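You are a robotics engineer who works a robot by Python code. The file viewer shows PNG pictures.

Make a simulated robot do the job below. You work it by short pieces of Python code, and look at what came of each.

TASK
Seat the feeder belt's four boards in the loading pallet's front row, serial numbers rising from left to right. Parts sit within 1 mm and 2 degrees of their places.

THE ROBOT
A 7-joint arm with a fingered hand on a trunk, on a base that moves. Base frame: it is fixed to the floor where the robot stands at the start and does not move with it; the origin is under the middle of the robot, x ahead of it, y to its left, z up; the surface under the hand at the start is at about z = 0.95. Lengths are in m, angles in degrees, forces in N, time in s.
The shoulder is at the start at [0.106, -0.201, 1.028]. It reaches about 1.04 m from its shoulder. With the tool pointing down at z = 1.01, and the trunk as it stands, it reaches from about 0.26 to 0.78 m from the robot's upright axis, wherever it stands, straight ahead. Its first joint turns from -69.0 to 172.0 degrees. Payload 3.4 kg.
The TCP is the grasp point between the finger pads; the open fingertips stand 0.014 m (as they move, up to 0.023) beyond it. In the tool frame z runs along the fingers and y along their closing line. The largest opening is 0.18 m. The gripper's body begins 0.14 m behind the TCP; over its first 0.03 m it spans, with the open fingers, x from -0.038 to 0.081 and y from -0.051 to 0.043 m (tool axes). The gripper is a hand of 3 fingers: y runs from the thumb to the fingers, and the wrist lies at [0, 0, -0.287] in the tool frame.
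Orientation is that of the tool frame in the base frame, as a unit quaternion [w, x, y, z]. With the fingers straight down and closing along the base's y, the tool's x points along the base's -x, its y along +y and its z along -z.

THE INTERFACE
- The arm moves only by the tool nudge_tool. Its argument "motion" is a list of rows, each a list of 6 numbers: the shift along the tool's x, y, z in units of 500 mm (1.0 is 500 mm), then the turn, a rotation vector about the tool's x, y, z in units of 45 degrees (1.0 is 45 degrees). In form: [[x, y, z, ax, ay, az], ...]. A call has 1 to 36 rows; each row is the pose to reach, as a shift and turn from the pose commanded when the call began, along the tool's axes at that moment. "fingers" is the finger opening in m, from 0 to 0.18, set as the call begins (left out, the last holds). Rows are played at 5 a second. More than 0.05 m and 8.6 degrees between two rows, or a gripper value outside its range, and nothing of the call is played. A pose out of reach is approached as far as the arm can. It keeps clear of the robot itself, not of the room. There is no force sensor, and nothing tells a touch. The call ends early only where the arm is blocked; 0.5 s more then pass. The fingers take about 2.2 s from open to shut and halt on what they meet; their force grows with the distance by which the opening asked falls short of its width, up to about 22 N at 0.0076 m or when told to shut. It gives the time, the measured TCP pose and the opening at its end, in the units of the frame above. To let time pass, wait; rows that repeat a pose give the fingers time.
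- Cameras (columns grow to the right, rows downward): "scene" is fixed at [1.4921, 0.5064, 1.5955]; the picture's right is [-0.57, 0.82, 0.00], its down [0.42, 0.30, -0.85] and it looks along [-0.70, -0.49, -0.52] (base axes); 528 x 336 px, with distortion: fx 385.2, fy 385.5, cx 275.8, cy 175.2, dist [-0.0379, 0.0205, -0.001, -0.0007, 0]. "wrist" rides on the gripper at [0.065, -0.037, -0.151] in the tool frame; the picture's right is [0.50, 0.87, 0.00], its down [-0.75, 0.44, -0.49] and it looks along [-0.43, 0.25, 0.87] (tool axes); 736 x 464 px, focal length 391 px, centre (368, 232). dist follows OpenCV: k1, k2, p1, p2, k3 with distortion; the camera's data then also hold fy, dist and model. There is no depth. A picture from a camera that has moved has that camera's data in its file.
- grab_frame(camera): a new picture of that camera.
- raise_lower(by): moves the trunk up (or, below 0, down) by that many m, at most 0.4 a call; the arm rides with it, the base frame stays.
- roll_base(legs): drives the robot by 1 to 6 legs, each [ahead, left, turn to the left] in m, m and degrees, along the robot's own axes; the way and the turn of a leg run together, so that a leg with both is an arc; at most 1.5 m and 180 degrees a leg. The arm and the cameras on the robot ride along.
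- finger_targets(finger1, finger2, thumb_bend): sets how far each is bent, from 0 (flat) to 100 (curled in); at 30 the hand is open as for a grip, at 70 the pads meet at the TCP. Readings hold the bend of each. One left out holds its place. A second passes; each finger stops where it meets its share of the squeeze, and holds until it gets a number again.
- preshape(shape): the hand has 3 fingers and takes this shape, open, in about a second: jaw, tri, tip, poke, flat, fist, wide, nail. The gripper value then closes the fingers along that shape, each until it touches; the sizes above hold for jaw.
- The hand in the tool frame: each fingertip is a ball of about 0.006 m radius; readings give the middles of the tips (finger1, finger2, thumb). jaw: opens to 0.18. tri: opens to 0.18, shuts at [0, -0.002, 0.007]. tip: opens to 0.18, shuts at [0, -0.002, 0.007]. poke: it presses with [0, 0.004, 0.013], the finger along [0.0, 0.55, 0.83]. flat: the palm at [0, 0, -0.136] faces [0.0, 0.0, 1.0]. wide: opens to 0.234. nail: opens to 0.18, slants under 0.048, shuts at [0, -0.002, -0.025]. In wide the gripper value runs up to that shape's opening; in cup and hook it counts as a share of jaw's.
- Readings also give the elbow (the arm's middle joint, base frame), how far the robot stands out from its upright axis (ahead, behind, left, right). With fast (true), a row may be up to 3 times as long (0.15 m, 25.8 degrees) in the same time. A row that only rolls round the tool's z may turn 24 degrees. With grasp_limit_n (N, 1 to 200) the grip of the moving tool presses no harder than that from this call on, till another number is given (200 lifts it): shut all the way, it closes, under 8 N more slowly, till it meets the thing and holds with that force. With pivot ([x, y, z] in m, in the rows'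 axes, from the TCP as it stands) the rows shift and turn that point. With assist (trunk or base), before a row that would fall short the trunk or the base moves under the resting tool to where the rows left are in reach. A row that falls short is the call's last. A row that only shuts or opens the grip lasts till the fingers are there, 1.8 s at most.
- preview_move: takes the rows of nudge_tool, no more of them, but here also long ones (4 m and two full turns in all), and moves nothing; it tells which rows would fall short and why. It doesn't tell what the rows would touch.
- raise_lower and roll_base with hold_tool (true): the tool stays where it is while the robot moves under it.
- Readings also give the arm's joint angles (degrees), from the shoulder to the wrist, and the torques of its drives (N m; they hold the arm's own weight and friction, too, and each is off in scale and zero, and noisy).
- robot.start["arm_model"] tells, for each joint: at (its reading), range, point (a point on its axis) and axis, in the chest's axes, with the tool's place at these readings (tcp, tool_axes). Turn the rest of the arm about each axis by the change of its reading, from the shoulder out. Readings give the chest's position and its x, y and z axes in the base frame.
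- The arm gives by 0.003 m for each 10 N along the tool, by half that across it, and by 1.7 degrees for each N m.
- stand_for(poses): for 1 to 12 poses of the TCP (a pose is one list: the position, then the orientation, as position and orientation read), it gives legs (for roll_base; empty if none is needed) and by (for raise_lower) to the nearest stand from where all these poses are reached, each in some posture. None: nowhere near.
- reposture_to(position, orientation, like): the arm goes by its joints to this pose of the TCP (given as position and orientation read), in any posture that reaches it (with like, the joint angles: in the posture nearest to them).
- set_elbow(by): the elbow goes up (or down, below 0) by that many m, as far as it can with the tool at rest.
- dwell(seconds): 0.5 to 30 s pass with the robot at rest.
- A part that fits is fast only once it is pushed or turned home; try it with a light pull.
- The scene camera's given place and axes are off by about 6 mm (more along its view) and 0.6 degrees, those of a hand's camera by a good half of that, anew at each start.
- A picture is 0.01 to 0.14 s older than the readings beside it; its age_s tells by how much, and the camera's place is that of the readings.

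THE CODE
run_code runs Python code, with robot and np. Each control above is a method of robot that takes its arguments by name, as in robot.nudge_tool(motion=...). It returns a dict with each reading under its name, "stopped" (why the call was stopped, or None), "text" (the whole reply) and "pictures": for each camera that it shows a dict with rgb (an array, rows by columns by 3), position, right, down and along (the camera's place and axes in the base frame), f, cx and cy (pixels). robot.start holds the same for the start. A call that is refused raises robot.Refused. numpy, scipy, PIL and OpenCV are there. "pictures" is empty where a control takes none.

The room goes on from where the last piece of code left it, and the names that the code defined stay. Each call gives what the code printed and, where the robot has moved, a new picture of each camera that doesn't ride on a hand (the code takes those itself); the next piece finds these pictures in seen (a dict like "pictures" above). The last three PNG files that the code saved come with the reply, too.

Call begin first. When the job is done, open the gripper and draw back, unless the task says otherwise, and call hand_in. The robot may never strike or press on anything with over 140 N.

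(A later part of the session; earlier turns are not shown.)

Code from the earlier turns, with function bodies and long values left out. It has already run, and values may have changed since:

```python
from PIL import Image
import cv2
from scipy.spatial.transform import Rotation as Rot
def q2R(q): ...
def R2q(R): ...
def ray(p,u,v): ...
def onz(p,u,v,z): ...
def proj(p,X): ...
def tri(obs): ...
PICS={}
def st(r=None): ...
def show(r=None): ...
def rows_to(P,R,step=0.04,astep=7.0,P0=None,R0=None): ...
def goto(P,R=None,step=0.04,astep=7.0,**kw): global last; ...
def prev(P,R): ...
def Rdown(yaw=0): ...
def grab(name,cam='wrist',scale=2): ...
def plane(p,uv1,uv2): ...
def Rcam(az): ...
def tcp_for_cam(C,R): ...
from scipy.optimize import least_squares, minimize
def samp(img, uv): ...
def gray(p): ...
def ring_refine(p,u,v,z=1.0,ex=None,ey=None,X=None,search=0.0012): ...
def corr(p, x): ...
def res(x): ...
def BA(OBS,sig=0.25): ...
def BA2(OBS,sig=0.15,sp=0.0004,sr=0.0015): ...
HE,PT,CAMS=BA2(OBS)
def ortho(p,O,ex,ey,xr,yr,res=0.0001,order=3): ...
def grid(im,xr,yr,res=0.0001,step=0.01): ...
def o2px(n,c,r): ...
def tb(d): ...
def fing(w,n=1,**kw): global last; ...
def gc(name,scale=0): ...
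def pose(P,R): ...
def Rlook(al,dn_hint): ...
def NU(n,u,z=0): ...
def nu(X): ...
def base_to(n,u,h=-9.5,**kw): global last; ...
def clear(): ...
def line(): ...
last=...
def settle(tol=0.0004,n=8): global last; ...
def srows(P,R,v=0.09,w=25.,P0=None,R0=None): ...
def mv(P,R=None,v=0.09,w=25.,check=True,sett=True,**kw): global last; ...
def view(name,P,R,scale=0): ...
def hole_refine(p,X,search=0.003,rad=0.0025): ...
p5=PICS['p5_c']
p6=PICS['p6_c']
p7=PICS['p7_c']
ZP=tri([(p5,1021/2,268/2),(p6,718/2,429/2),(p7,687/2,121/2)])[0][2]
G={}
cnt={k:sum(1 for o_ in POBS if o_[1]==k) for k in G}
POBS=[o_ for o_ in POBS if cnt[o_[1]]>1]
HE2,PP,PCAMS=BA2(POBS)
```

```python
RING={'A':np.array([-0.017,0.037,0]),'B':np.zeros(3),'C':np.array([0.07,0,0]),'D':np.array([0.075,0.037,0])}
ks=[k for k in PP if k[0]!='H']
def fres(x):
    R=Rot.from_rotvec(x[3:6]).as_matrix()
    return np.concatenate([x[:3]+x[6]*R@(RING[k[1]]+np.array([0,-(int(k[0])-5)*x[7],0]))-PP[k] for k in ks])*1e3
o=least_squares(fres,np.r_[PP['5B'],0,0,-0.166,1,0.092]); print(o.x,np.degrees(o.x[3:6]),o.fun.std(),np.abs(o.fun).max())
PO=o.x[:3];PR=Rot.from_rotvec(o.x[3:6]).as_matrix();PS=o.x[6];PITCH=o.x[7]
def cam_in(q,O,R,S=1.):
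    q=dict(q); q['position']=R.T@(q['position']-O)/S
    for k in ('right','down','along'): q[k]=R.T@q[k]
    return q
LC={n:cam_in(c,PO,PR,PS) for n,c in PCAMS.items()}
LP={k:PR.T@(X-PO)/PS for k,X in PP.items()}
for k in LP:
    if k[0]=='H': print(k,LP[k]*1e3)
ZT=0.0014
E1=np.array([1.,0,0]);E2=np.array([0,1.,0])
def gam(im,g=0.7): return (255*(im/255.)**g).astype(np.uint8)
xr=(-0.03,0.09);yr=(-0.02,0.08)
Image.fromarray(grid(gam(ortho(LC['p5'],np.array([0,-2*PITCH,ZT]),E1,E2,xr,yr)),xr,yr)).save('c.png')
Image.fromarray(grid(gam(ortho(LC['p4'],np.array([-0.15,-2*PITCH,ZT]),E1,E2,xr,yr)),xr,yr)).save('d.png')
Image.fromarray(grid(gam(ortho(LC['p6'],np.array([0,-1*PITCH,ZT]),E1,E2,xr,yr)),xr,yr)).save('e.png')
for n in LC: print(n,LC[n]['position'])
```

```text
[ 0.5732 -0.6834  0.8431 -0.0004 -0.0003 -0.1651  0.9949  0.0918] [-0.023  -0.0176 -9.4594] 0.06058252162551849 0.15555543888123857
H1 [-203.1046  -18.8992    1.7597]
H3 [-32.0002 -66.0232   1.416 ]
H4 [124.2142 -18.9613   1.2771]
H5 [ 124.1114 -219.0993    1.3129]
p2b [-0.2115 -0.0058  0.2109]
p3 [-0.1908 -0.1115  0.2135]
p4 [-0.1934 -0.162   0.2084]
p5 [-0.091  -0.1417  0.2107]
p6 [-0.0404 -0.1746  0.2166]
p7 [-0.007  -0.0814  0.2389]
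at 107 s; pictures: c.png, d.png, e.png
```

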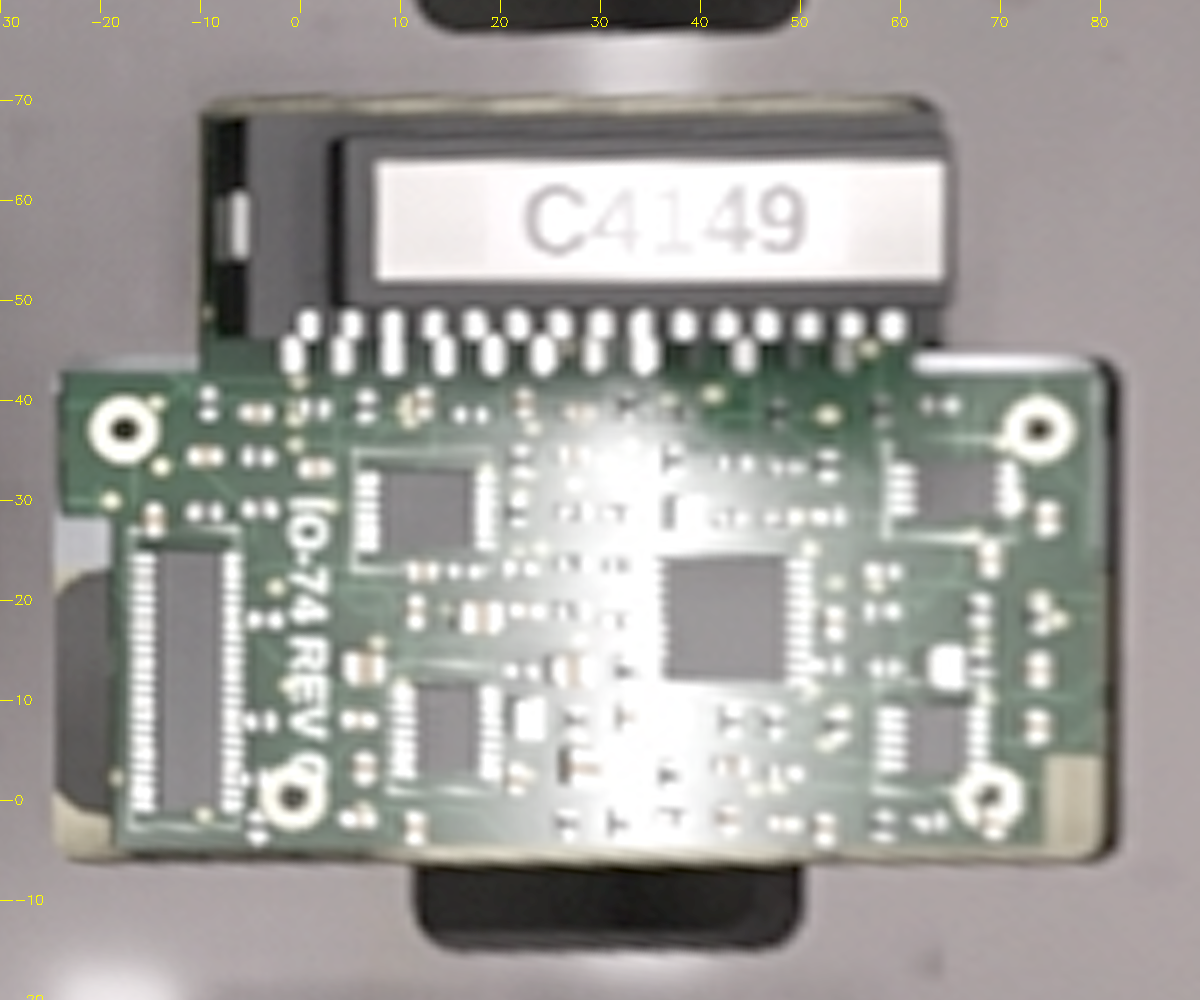

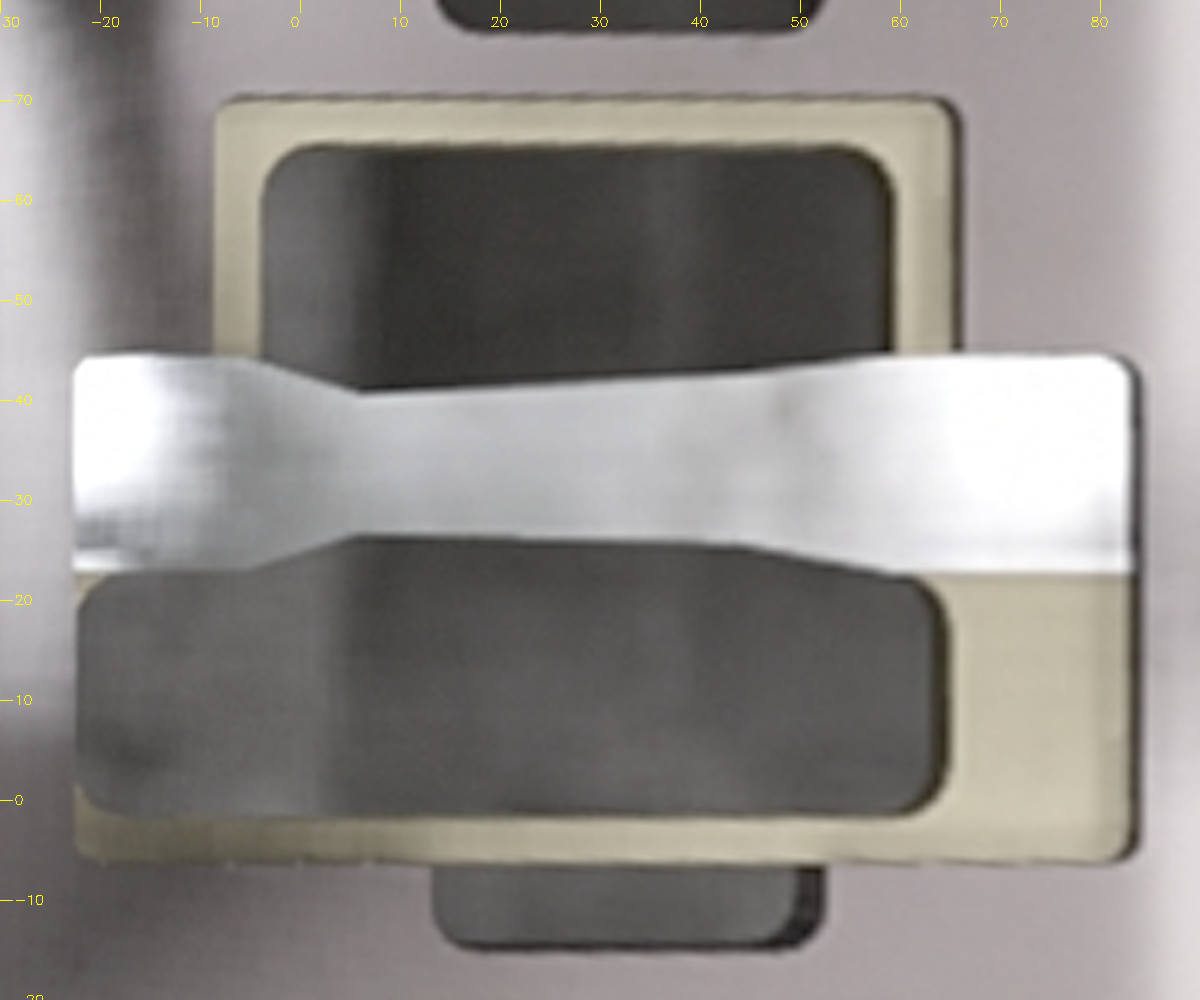

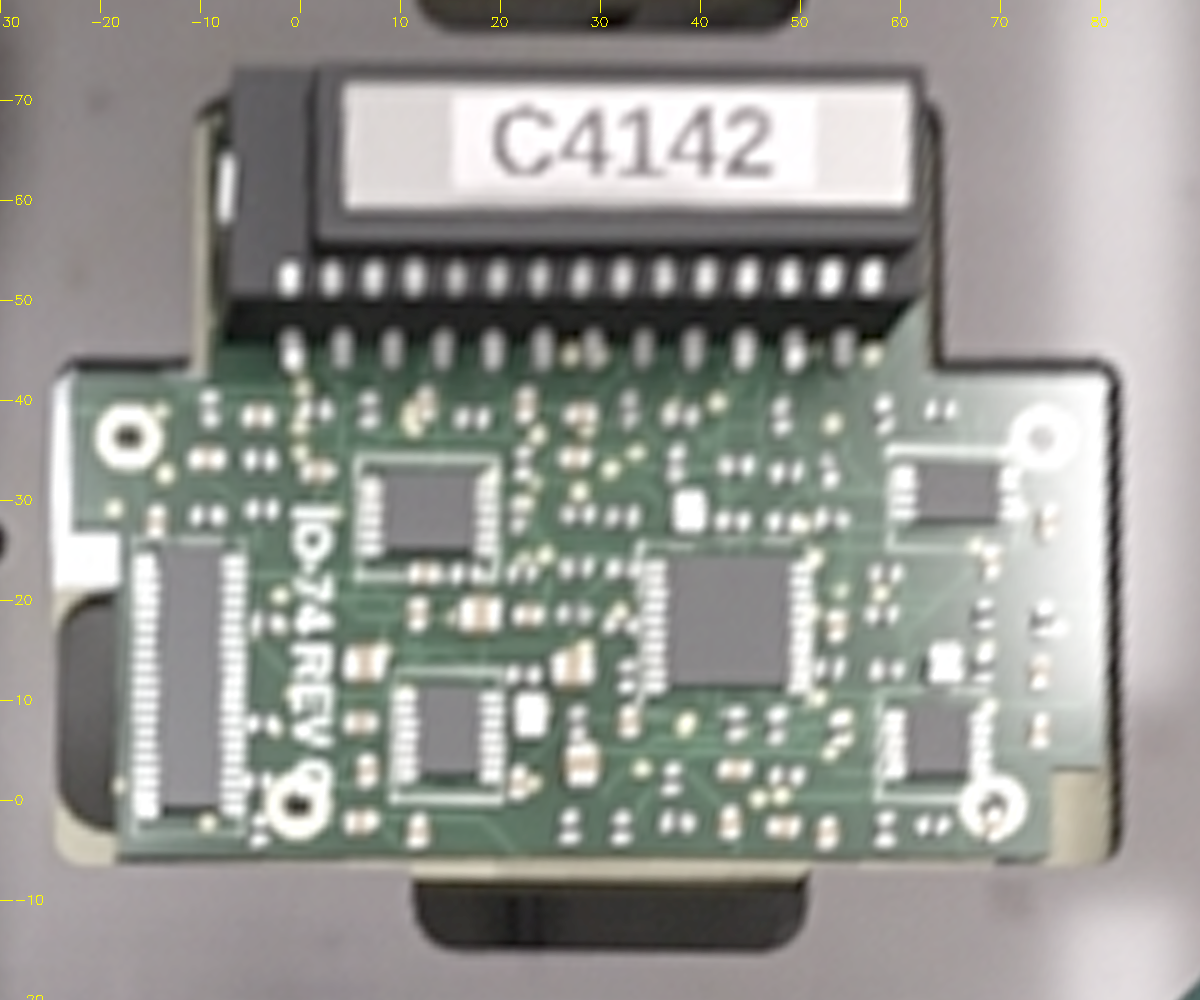

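```python
ROW=-0.148
BOUT=np.array([(-18,-5),(76,-5),(76,4),(81,4),(81,43),(63,43),(63,69),(-9,69),(-9,43),(-23,43),(-23,28),(-18,28)])*1e-3
c_=1.45
POUT=np.array([(-23-c_,-5-c_),(81+c_,-5-c_),(81+c_,43+c_),(63+c_,43+c_),(63+c_,69+c_),(-9-c_,69+c_),(-9-c_,43+c_),(-23-c_,43+c_)])*1e-3
def nestO(i,back=False): return np.array([0 if back else ROW,-(i-1)*PITCH,0])
def draw(im,poly,xr,yr,res,col,dash=True):
    im=np.ascontiguousarray(im); pts=np.stack([(poly[:,0]-xr[0])/res-0.5,(yr[1]-poly[:,1])/res-0.5],1)
    for a,b in zip(pts,np.roll(pts,-1,0)):
        L=np.linalg.norm(b-a); n=max(1,int(L/24))
        for t in range(n):
            cv2.line(im,tuple(np.round((a+(b-a)*t/n)*16).astype(int)),tuple(np.round((a+(b-a)*(t+0.5)/n)*16).astype(int)),col,1,cv2.LINE_AA,4)
    return im
def nestim(q,i,res=0.00016,back=False,z=ZT,g=0.7):
    xr=(-0.03,0.088);yr=(-0.017,0.077)
    return draw(gam(ortho(q,nestO(i,back)+[0,0,z],E1,E2,xr,yr,res),g),POUT,xr,yr,res,(255,0,0))
Image.fromarray(np.vstack([np.hstack([nestim(LC['p2b'],1),nestim(LC['p2b'],2)]),np.hstack([nestim(LC['p4'],3),nestim(LC['p4'],4)])])).save('c.png')
Image.fromarray(np.vstack([np.hstack([nestim(LC['p7'],1),nestim(LC['p7'],2)]),np.hstack([nestim(LC['p7'],3),nestim(LC['p5'],4,back=True)])])).save('d.png')
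LP['H2']=onz(LC['p7'],*[o_[2] for o_ in [(0,0,hole_refine(LC['p7'],onz(LC['p7'],549,299,ZT))[0])]][0],ZT); print(LP['H2'])
```

```text
[-0.2032 -0.2182  0.0014]
at 107 s; pictures: c.png, d.png
```

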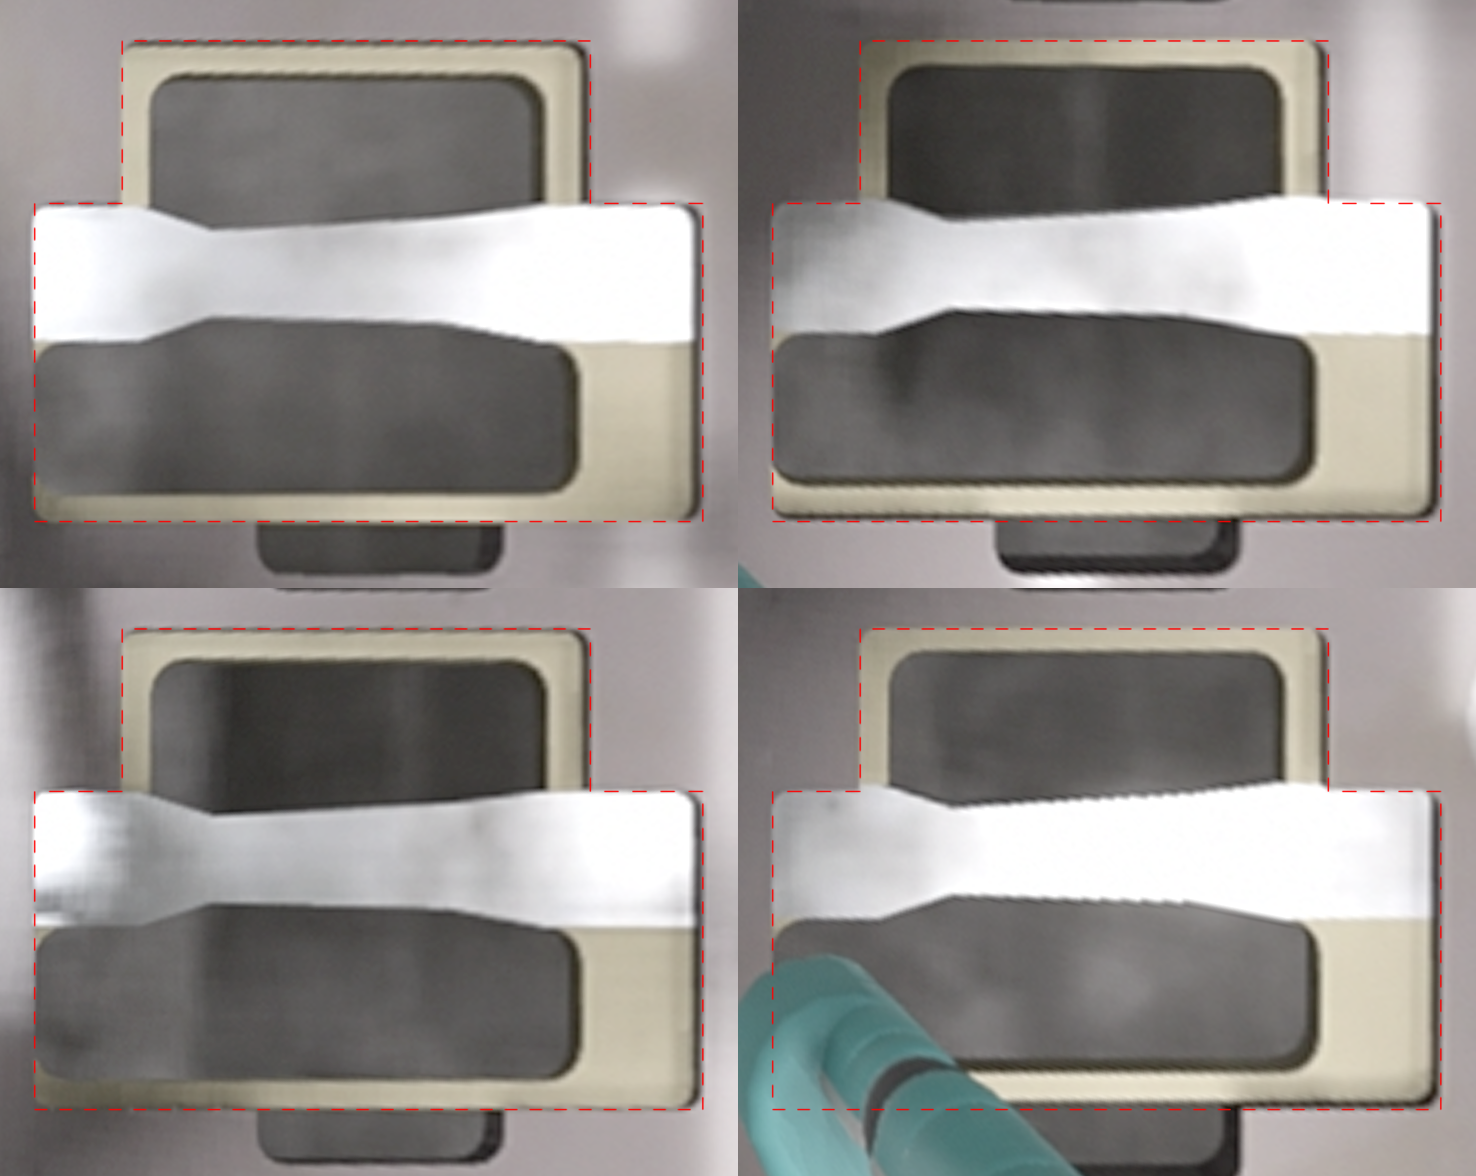

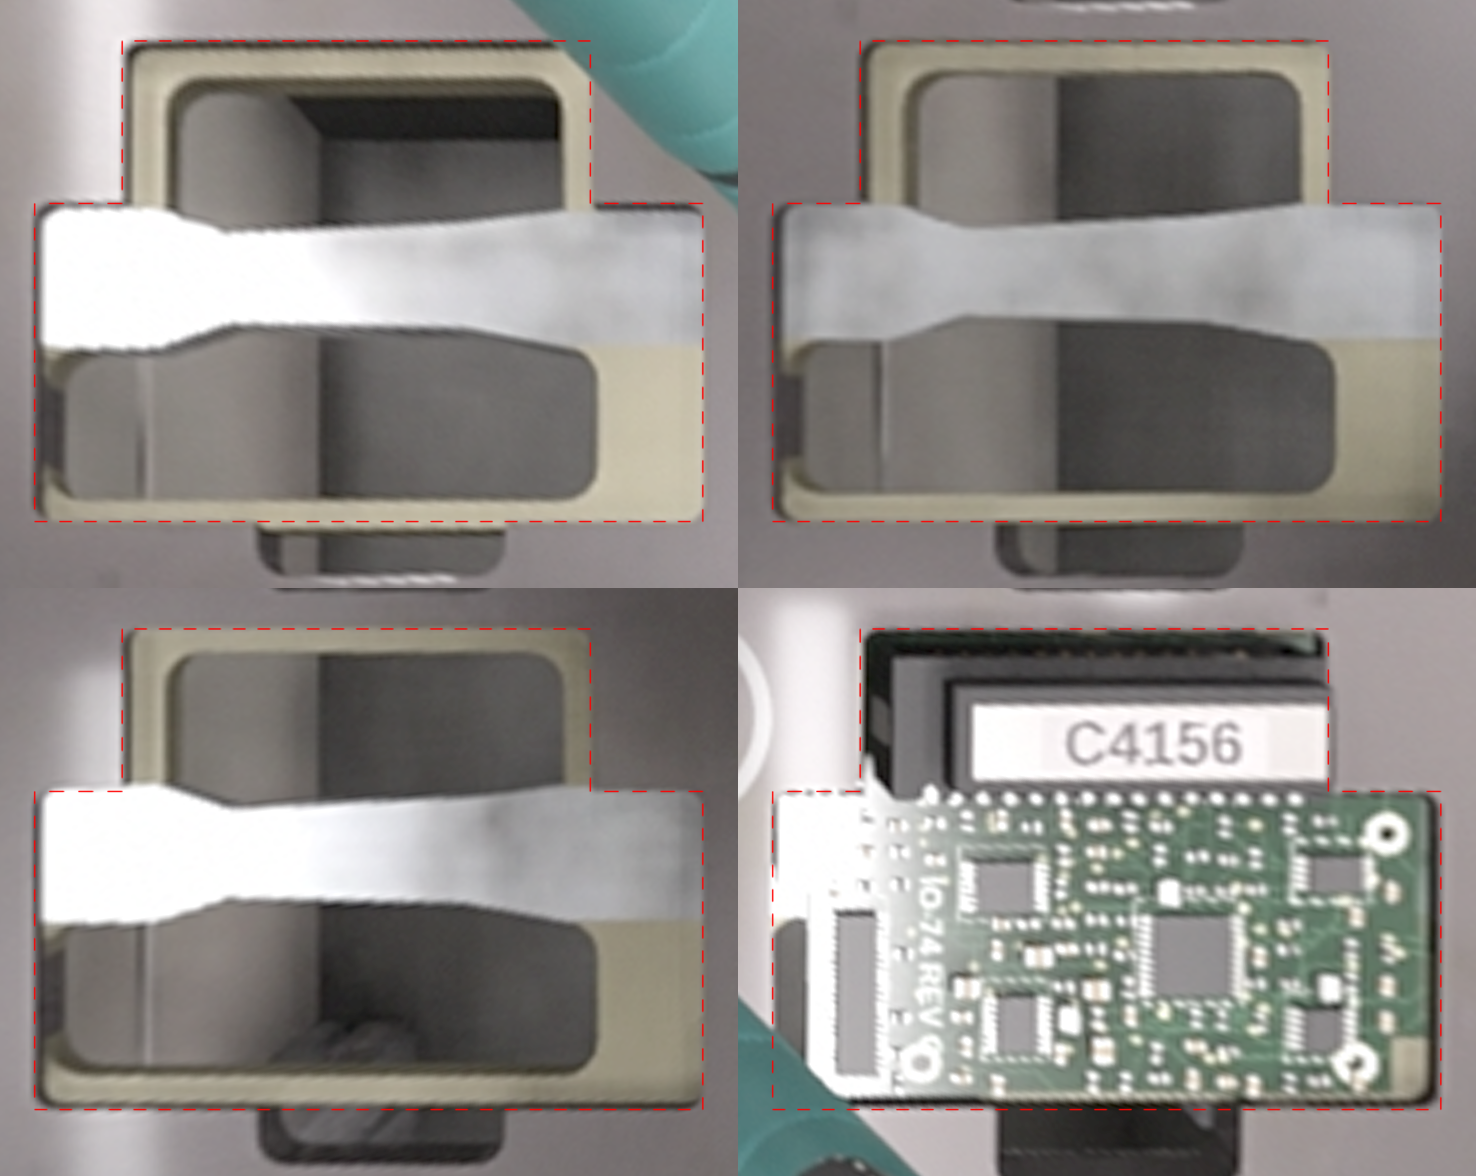

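```python
HE=np.r_[(HE[:6]+HE2[:6])/2,0]
def teal(q):
    im=q['rgb'].astype(int); r,g,b=im[...,0],im[...,1],im[...,2]
    m=((b-r>18)&(g-r>18)&(abs(g-b)<22)).astype(np.uint8)
    m=cv2.morphologyEx(m,cv2.MORPH_OPEN,np.ones((3,3),np.uint8)); return cv2.dilate(m,np.ones((3,3),np.uint8))>0
def visible(q,X,mask,rad=0.0036):
    a=np.linspace(0,2*np.pi,12); uv=proj(q,X+rad*np.stack([np.cos(a),np.sin(a),0*a],1))
    if ((X-q['position'])@q['along'])<0.02 or uv[:,0].min()<1 or uv[:,0].max()>734 or uv[:,1].min()<1 or uv[:,1].max()>462: return False
    return not mask[uv[:,1].astype(int),uv[:,0].astype(int)].any()
def locboard(q,O,R,search=0.003,flat=None,thr=0.6,verbose=True):
    mask=teal(q)
    for it in range(2):
        ob={}
        for k,X in RING.items():
            W=O+R@X
            if visible(q,W,mask):
                uv,sc=ring_refine(q,0,0,X=W,ex=R[:,0],ey=R[:,1],search=search if it==0 else 0.0008)
                if sc>thr: ob[k]=(uv,sc)
        if len(ob)<2: raise RuntimeError('rings: %s'%list(ob))
        Cc=np.array([0.029,0.032,0]); C0=O+R@Cc
        def pose_(x):
            R2=Rot.from_rotvec(x[3:]).as_matrix()@R; return C0+x[:3]-R2@Cc,R2
        def res(x):
            O2,R2=pose_(x); r=[(proj(q,O2+R2@RING[k])[0]-uv)/0.07 for k,(uv,_) in ob.items()]
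            r.append(x[:3]/0.01); r.append((R2[:2,2]-(0 if flat else R[:2,2]))/(flat or 0.05)); return np.concatenate(r)
        o=least_squares(res,np.zeros(6),x_scale=1e-3,loss='soft_l1',f_scale=2); O,R=pose_(o.x)
    if verbose: print('  rings',{k:round(v[1],2) for k,v in ob.items()},'res px',np.round(np.abs(o.fun[:2*len(ob)]).max()*0.07,2),'O',O,'rpy',np.round(Rot.from_matrix(R).as_euler('xyz',degrees=True),2))
    return O,R
def init_board(b,PTS):
    ks=[k for k in 'ABCD' if b+k in PTS]; A=np.array([RING[k] for k in ks]);B=np.array([PTS[b+k] for k in ks])
    R=Rot.align_vectors(B-B.mean(0),A-A.mean(0))[0].as_matrix(); return B.mean(0)-R@A.mean(0),R
BP={b:init_board(b,PT) for b in '1234'}
for b in BP: print(b,BP[b][0],Rot.from_matrix(BP[b][1]).as_euler('xyz',degrees=True))
FLIP=np.diag([-1.,1,-1])
def grasp_pose(O,R,h,gx=0.027,gy=0.0627): return O+R@np.array([gx,gy,h]),R@FLIP
mv(NU(0.58,-0.55,1.10),Rdown(60)); clear()
fing(0.055,1)
P,R=grasp_pose(*BP['1'],0.09); mv(P+[-0.03,0,0.02],R); show()
P,R=grasp_pose(*BP['1'],0.06); mv(P,R); show()
q=gc('k1',2); BP['1']=locboard(q,*BP['1'])
```

```text
1 [ 0.7363 -0.3628  1.0034] [-0.1421 -0.079  -5.9287]
2 [ 0.7501 -0.2641  1.0033] [-0.0524 -0.0387 -0.4192]
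3 [ 0.8594 -0.0121  1.0081] [   0.0016    3.5219 -160.7735]
4 [0.806  0.0696 1.003 ] [-0.1167 -0.0086 -0.1254]
  pole dist forearm 0.283 tcp 0.406 tcp nu [ 0.5799 -0.5512  1.1   ] elbow nu [ 0.2499 -0.6506  1.2941]
t 119.1 pos [0.7415, -0.3039, 1.1134] q [-0.001, 0.052, 0.999, -0.002] open 0.0539 stop None 
  J [108.5, 19.3, -99.9, 50.9, -75.7, 96.8, 117.4] elbow [0.4213, -0.4593, 1.3575] base [0.0889, -0.0963, -9.6] trunk [-0.362, 0.18]
t 121.3 pos [0.7723, -0.3001, 1.0633] q [0.002, 0.053, 0.999, 0.001] open 0.0539 stop None 
  J [103.8, 15.9, -100.7, 44.0, -76.9, 93.0, 113.8] elbow [0.4351, -0.4418, 1.3243] base [0.0889, -0.0963, -9.6] trunk [-0.362, 0.18]
  rings {'A': np.float64(0.8), 'B': np.float64(0.74), 'D': np.float64(0.77)} res px 0.0 O [ 0.7363 -0.3625  1.0036] rpy [ 0.2   0.28 -6.  ]
at 121 s; pictures: scene, k1.png
```

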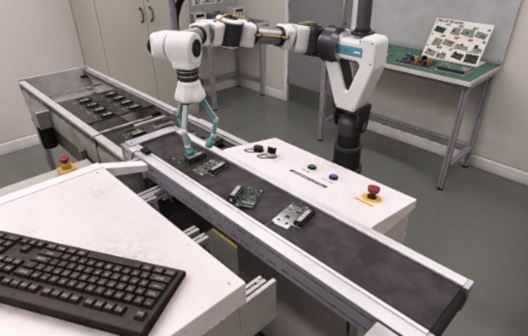

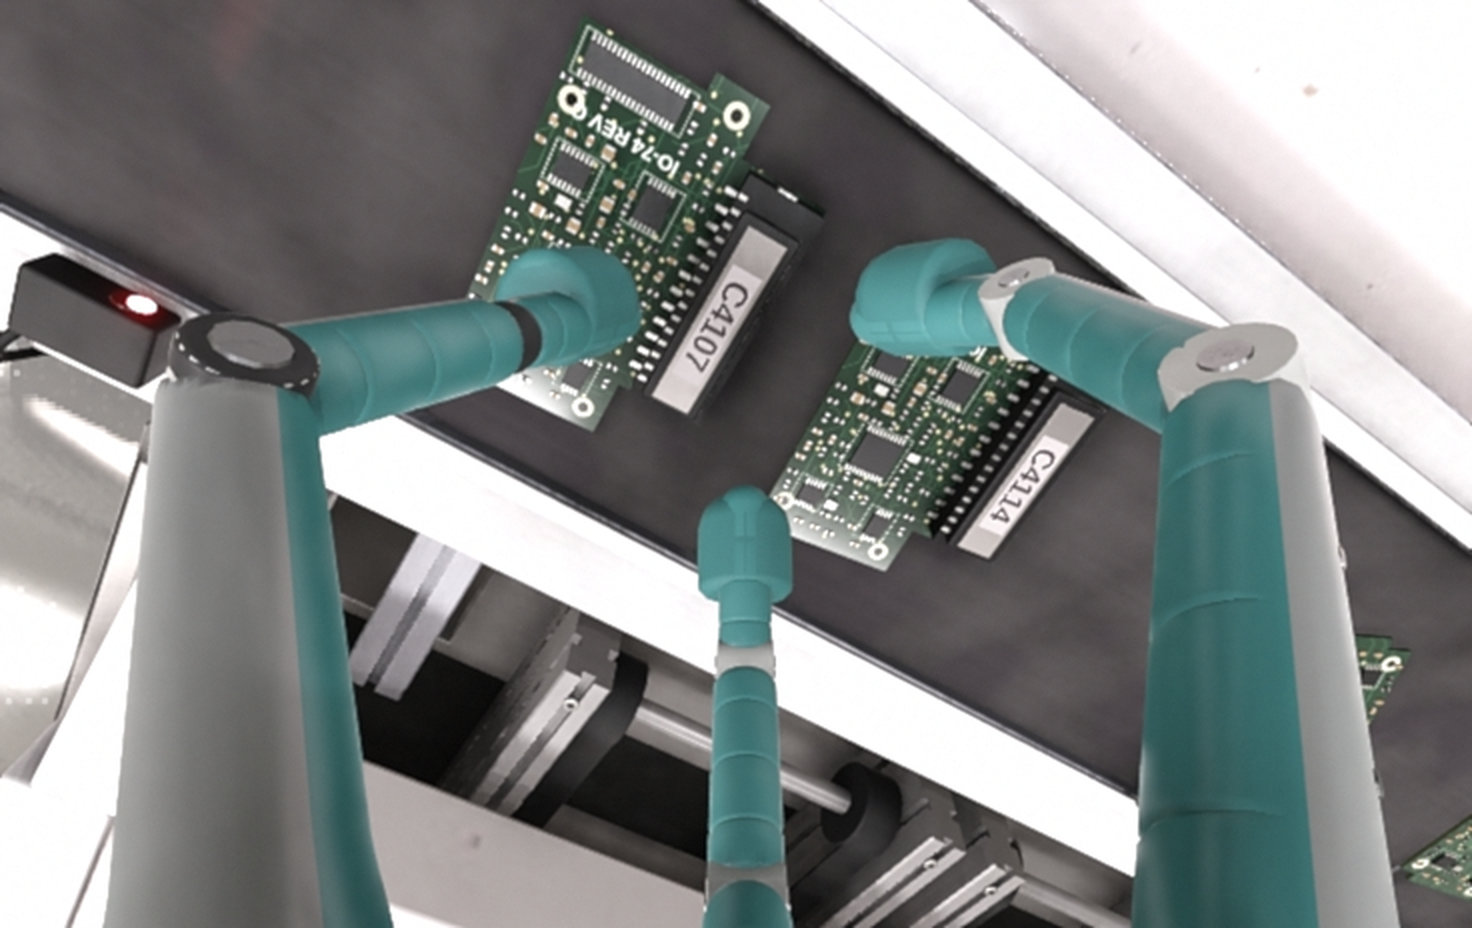

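```python
nm=[n for n in PICS if not n.endswith('_c')]
CP=np.mean([PICS[n]['tcp'][1].T@(PICS[n]['position']-PICS[n]['tcp'][0]) for n in nm],0)
CR=Rot.from_matrix([PICS[n]['tcp'][1].T@np.stack([PICS[n]['right'],PICS[n]['down'],PICS[n]['along']],1) for n in nm]).mean().as_matrix()
print(CP,CR)
CPc=CP+CR@HE[:3]; CRc=CR@Rot.from_rotvec(HE[3:6]).as_matrix(); print(CPc)
def Cm(q): 
    U,_,V=np.linalg.svd(np.stack([q['right'],q['down'],q['along']],1)); return U@V
def tool_from_cam(q):
    R=Cm(q)@CRc.T; return q['position']-R@CPc,R
def rel(q,O,R):
    P,Rt=tool_from_cam(q); return R.T@(P-O)*1e3,Rot.from_matrix(R.T@Rt@FLIP).as_euler('xyz',degrees=True)
def vmove(q,Pt,Rt,**kw):
    # move by the difference between the target and the tool pose that the camera gives
    Pc,Rc=tool_from_cam(q); P0,R0=st()
    return mv(P0+(Pt-Pc),Rt@Rc.T@R0,**kw)
fing(0.048,1)
BP['1']=locboard(q,*BP['1'],flat=0.002)
vmove(q,*grasp_pose(*BP['1'],0.026)); q=gc('k2',2); BP['1']=locboard(q,*BP['1'],flat=0.002); print(rel(q,*BP['1']),last['fingertips'])
```

```text
[ 0.0654 -0.038  -0.1511] [[ 0.5005 -0.7534 -0.4265]
 [ 0.8657  0.436   0.2458]
 [ 0.0007 -0.4923  0.8704]]
[ 0.0625 -0.0376 -0.1512]
  rings {'A': np.float64(0.79), 'B': np.float64(0.74), 'D': np.float64(0.78)} res px 0.04 O [ 0.7363 -0.3625  1.0035] rpy [-0.02  0.07 -6.01]
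  rings {'A': np.float64(0.78), 'B': np.float64(0.71), 'D': np.float64(0.75)} res px 0.05 O [ 0.7361 -0.3623  1.0045] rpy [-0.03  0.14 -6.05]
(array([26.8836, 62.0675, 25.873 ]), array([ 0.0589, -0.2137,  0.0167])) [[0.0265, 0.0144, 0.0069], [-0.0258, 0.0154, 0.0068], [-0.0004, -0.0304, 0.0068]]
at 124 s; pictures: scene, k2.png
```

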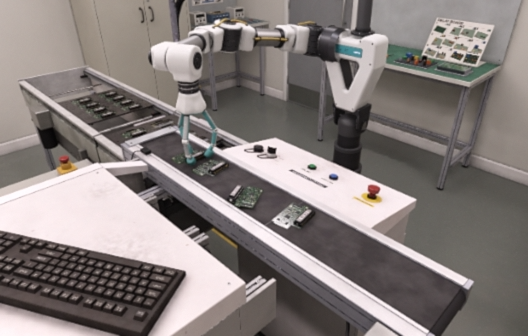

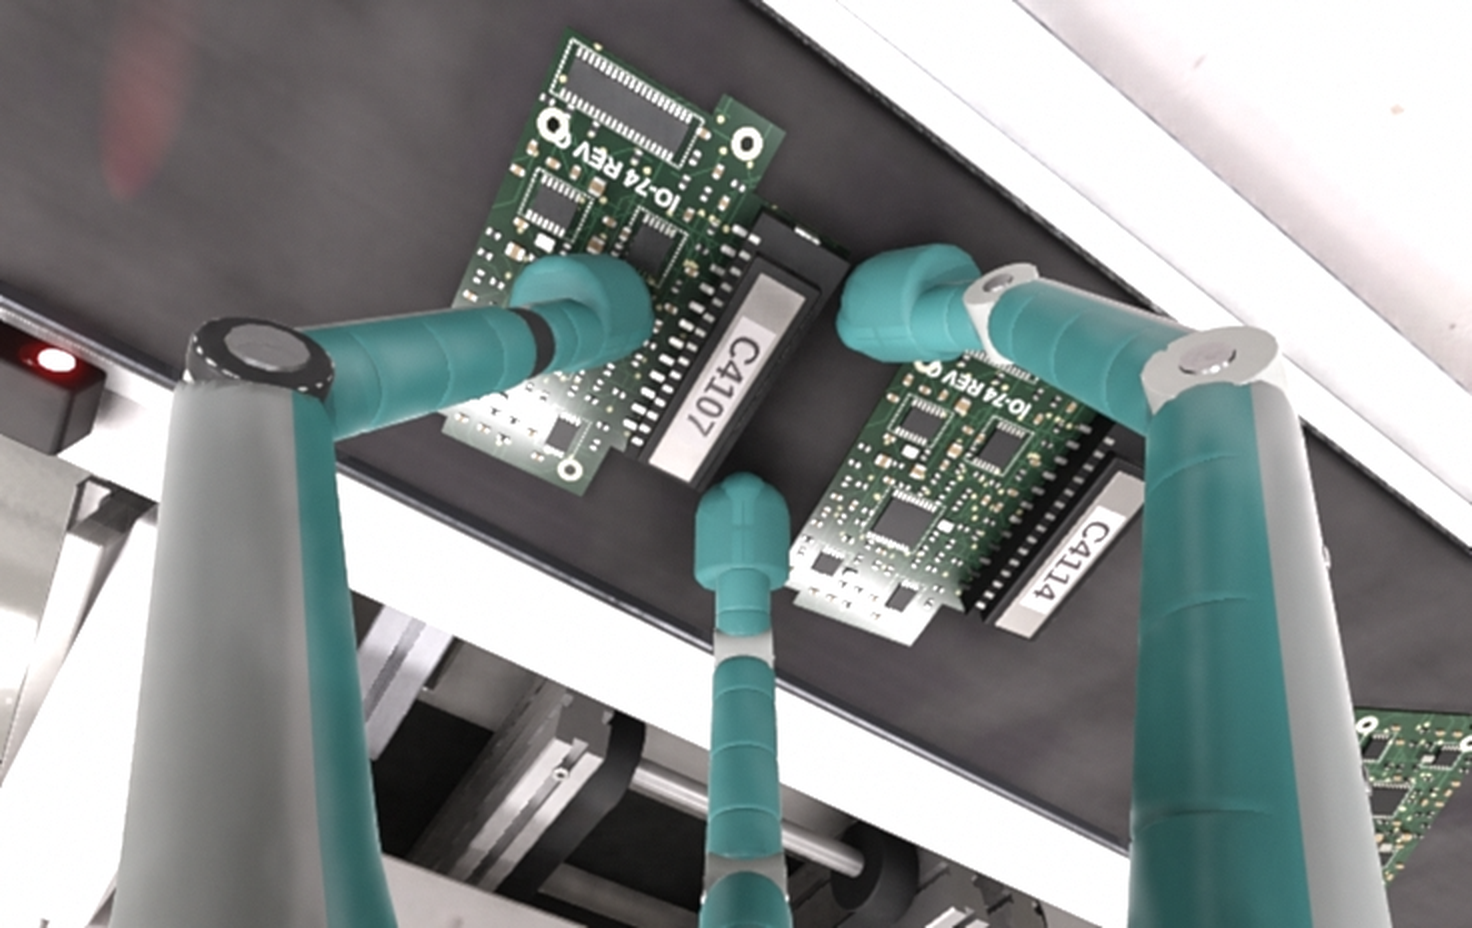

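```python
def dz(d):
    global last
    last=robot.nudge_tool(motion=[[0,0,d/0.5*0.5,0,0,0],[0,0,d/0.5,0,0,0]]); last=robot.dwell(seconds=0.5)
vmove(q,*grasp_pose(*BP['1'],0.018))
for i in range(5):
    q=gc('k3'); BP['1']=locboard(q,*BP['1'],flat=0.002,verbose=False,search=0.002)
    print(np.round(rel(q,*BP['1'])[0],2),np.round(rel(q,*BP['1'])[1],2),last['position'],last['fingertips'],last['joint torques'])
    if i<4: dz(0.001)
grab('k3',scale=2);
```

```text
[28.03 61.04 22.16] [-0.39  0.1  -0.05] [0.7705, -0.3056, 1.0254] [[0.0265, 0.0144, 0.0069], [-0.0258, 0.0154, 0.0068], [-0.0004, -0.0304, 0.0068]] [24.36, -0.91, 5.31, -0.88, 0.62, -0.07, 0.01]
[27.84 61.4  22.47] [-0.6  -0.01  0.08] [0.7702, -0.3053, 1.0257] [[0.0265, 0.0144, 0.0069], [-0.0258, 0.0154, 0.0068], [-0.0004, -0.0304, 0.0068]] [22.26, -0.84, 3.93, -0.08, 0.74, 0.51, 0.12]
[27.88 61.39 21.92] [-0.54 -0.01  0.04] [0.7714, -0.3047, 1.0244] [[0.0265, 0.0144, 0.0069], [-0.0258, 0.0154, 0.0068], [-0.0004, -0.0304, 0.0068]] [22.33, -0.61, 4.12, -0.52, 0.55, 0.37, 0.03]
[27.9  62.   21.91] [-0.7  -0.01  0.  ] [0.7716, -0.3041, 1.0244] [[0.0265, 0.0144, 0.0069], [-0.0258, 0.0154, 0.0068], [-0.0005, -0.0314, 0.0071]] [21.03, 0.11, 3.84, -0.65, 0.44, -0.05, 0.06]
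[27.83 61.64 22.13] [-0.98 -0.15  0.03] [0.7719, -0.3041, 1.0256] [[0.0265, 0.0144, 0.0069], [-0.0258, 0.0154, 0.0068], [0.0002, -0.0299, 0.0075]] [17.96, -0.81, 2.58, 0.32, 0.57, 0.14, 0.06]
at 131 s; pictures: scene, k3.png
```

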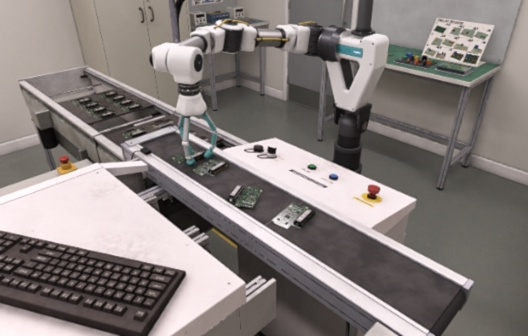

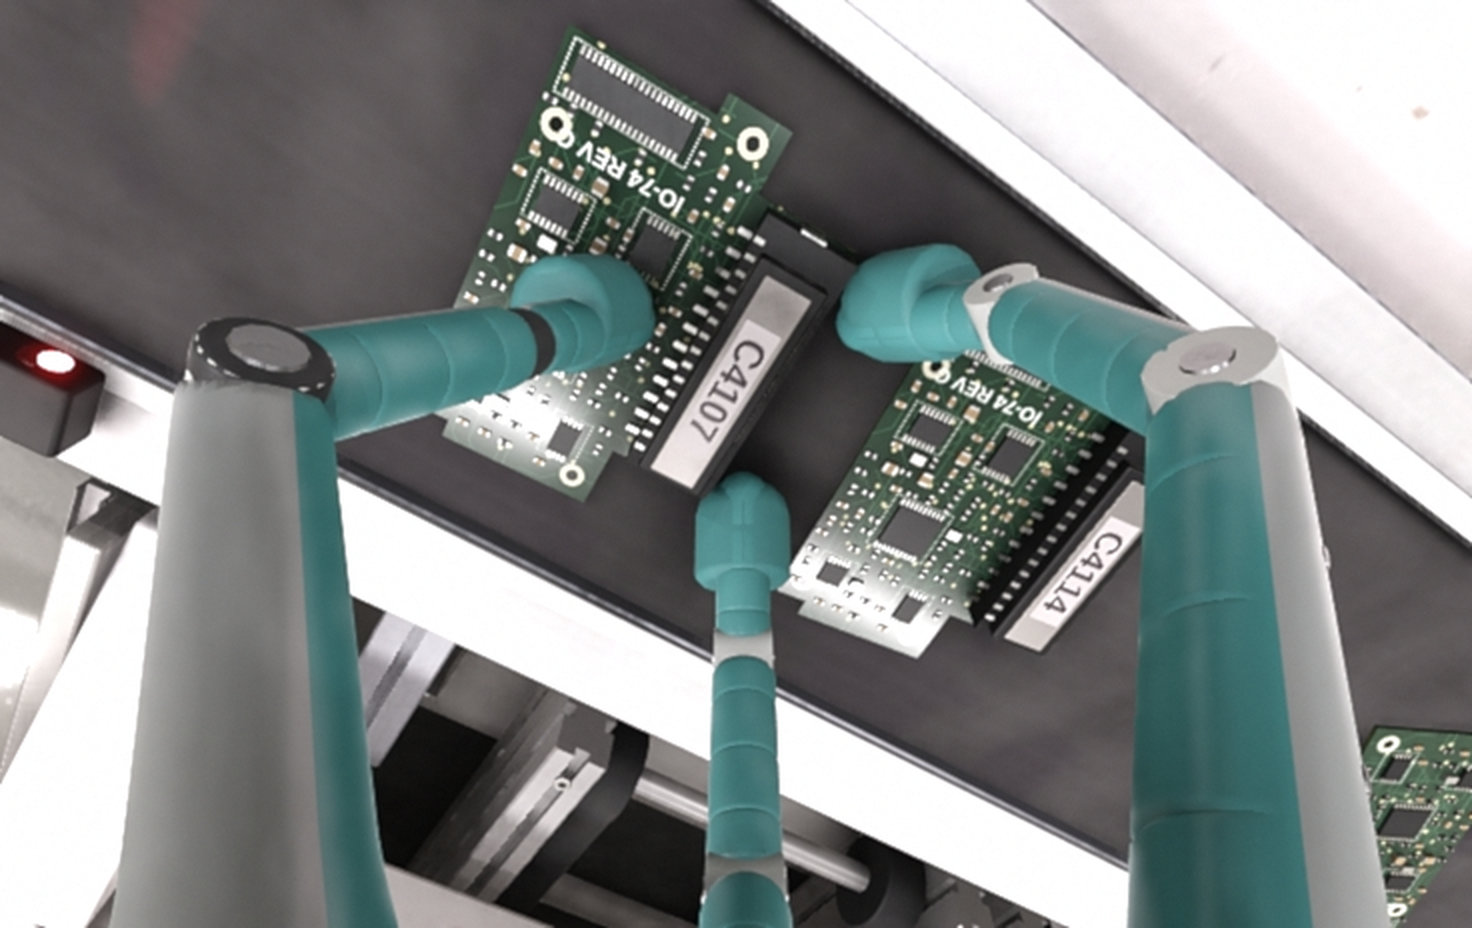

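```python
last=robot.nudge_tool(motion=[[0,0,-0.01,0,0,0],[0,0,-0.024,0,0,0],[0,0,-0.04,0,0,0]]); settle()
q=gc('k4'); BP['1']=locboard(q,*BP['1'],flat=0.002,search=0.002); print(rel(q,*BP['1']))
mv(NU(0.66,-0.10,1.2),Rdown(-6))
ims=[]
def toolcam(p):
    q=dict(p); q['position']=CPc; q['right'],q['down'],q['along']=CRc.T; return q
HP={}
for sh,w in (('jaw',0.033),('jaw',0.1),('jaw',0.18),('nail',0.033)):
    if last['shape']!=sh: last=robot.preshape(shape=sh)
    fing(w,3); last=robot.dwell(seconds=1.0)
    p=grab('hh',scale=0); HP[sh,w]=(p,last['fingertips']); T=toolcam(p); row=[]
    print(sh,w,last['fingertips'])
    for f in last['fingertips']:
        uv=proj(T,np.array(f))[0]; u,v=np.round(uv).astype(int)
        pad=cv2.copyMakeBorder(p['rgb'],80,80,80,80,0)
        im=cv2.resize(gam(pad[v+80-45:v+80+45,u+80-60:u+80+60]),None,fx=4,fy=4,interpolation=cv2.INTER_CUBIC)
        rad=391*0.006/((np.array(f)-CPc)@CRc[:,2])
        cv2.circle(im,(int((uv[0]-u+60)*4),int((uv[1]-v+45)*4)),int(rad*4),(255,0,0),1); row.append(im)
    ims.append(np.hstack(row))
Image.fromarray(np.vstack(ims)).save('c.png')
```

```text
rings {'A': np.float64(0.8), 'B': np.float64(0.74), 'D': np.float64(0.77)} res px 0.02 O [ 0.7358 -0.362   1.0043] rpy [-0.02  0.06 -6.06]
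(array([26.7378, 61.345 , 34.9603]), array([-0.1164,  0.2703,  0.013 ]))
jaw 0.033 [[0.0194, 0.0107, 0.0068], [-0.0202, 0.0118, 0.0074], [-0.0002, -0.023, 0.0066]]
jaw 0.1 [[0.0494, 0.0284, 0.0069], [-0.0477, 0.028, 0.0067], [-0.0005, -0.0563, 0.0074]]
jaw 0.18 [[0.0845, 0.0488, 0.0079], [-0.0843, 0.0477, 0.0078], [0.0002, -0.0969, 0.0067]]
nail 0.033 [[0.0197, 0.0108, -0.0252], [-0.0203, 0.0112, -0.0255], [-0.0006, -0.0236, -0.0257]]
at 149 s; pictures: scene, c.png
```

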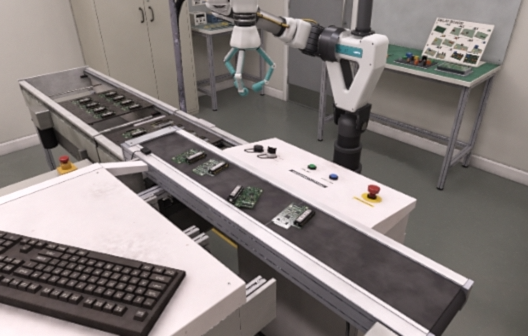

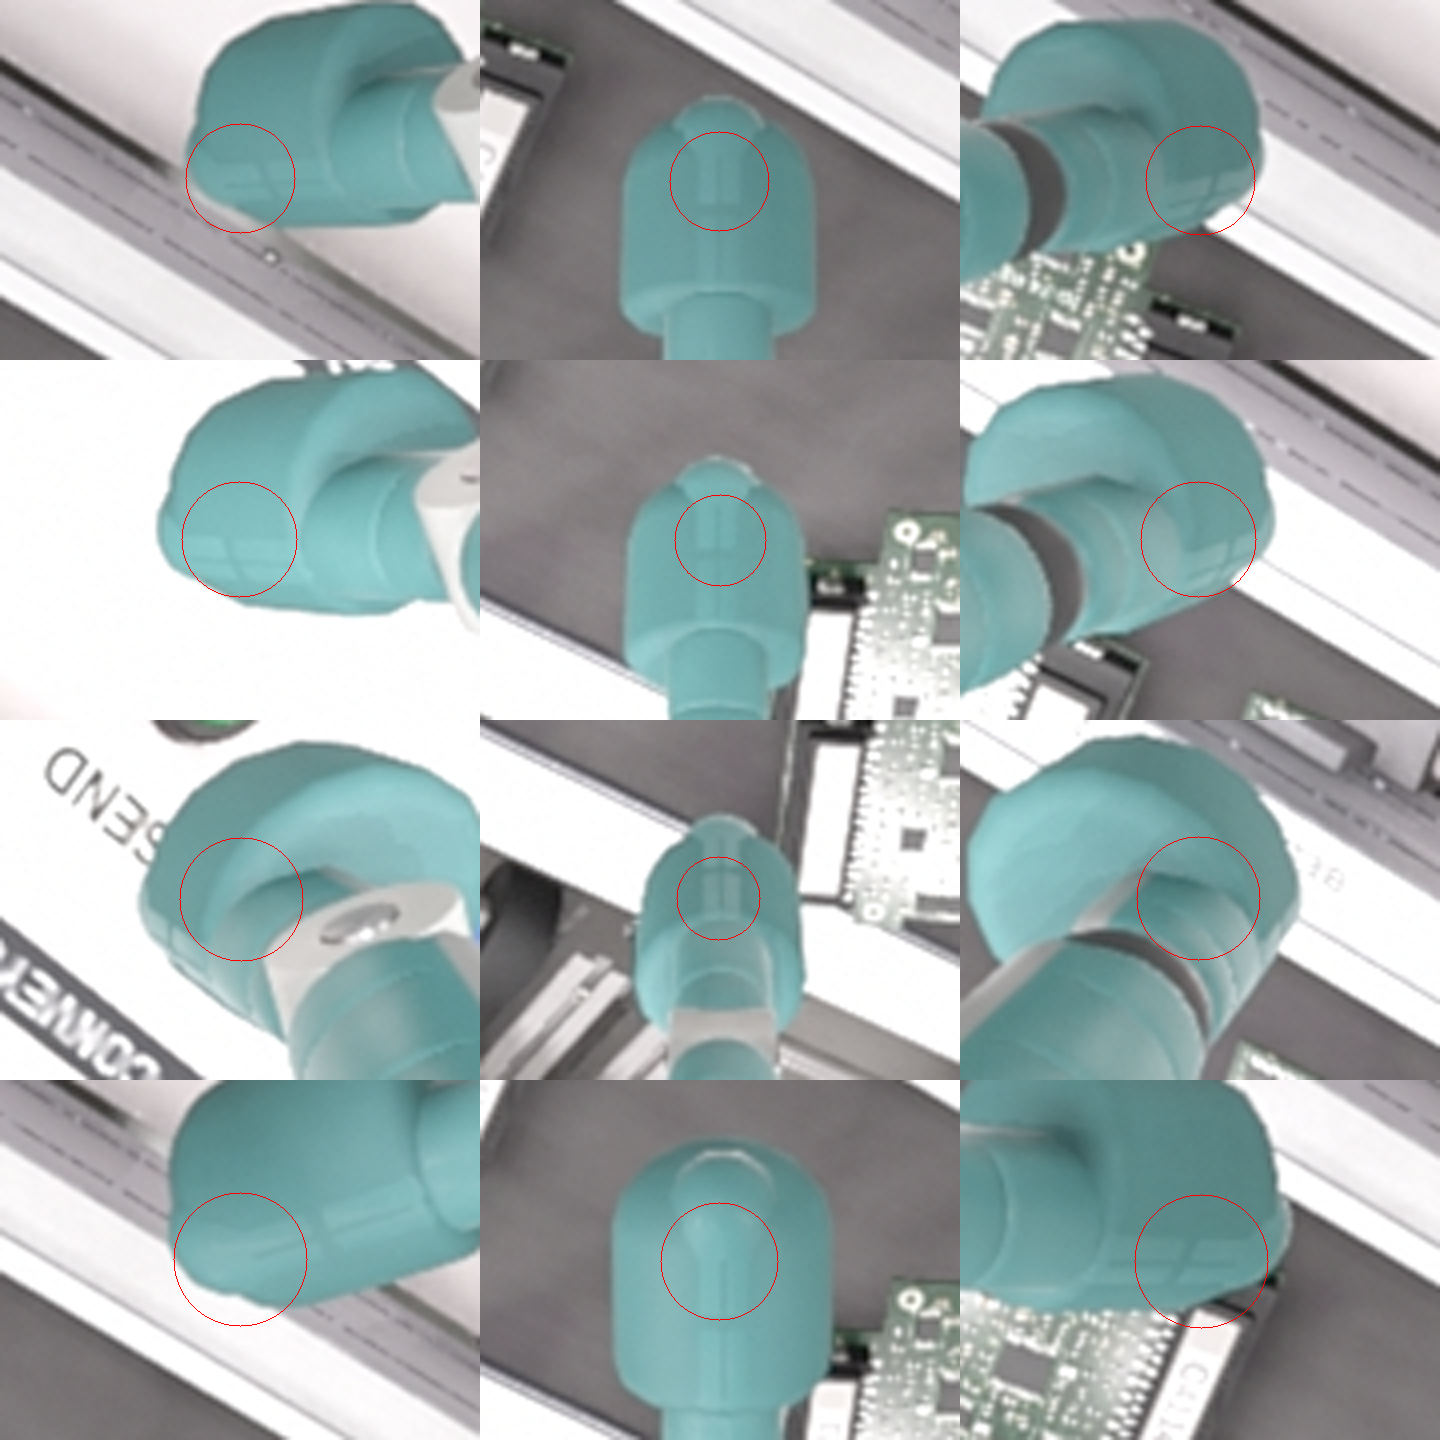

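```python
mv(NU(0.56,-0.03,1.12),Rdown(-40))
ims=[]
for sh,w in (('nail',0.045),('nail',0.03),('jaw',0.03)):
    if last['shape']!=sh: last=robot.preshape(shape=sh)
    fing(w,3); last=robot.dwell(seconds=1.0)
    p=grab('hh',scale=0); HP[sh,w]=(p,last['fingertips']); print(sh,w,last['fingertips'])
    ims.append(cv2.resize(gam(p['rgb'][110:340,130:620]),None,fx=3,fy=3,interpolation=cv2.INTER_CUBIC))
for im,n in zip(ims,'cde'): Image.fromarray(im).save(n+'.png')
```

```text
nail 0.045 [[0.0244, 0.0138, -0.0247], [-0.0243, 0.0154, -0.025], [-0.0005, -0.0289, -0.0247]]
nail 0.03 [[0.019, 0.0104, -0.0246], [-0.0182, 0.0101, -0.0248], [0.0003, -0.0215, -0.0241]]
jaw 0.03 [[0.019, 0.01, 0.007], [-0.0183, 0.0109, 0.007], [-0.0002, -0.0208, 0.0084]]
at 162 s; pictures: scene, c.png, d.png, e.png
```

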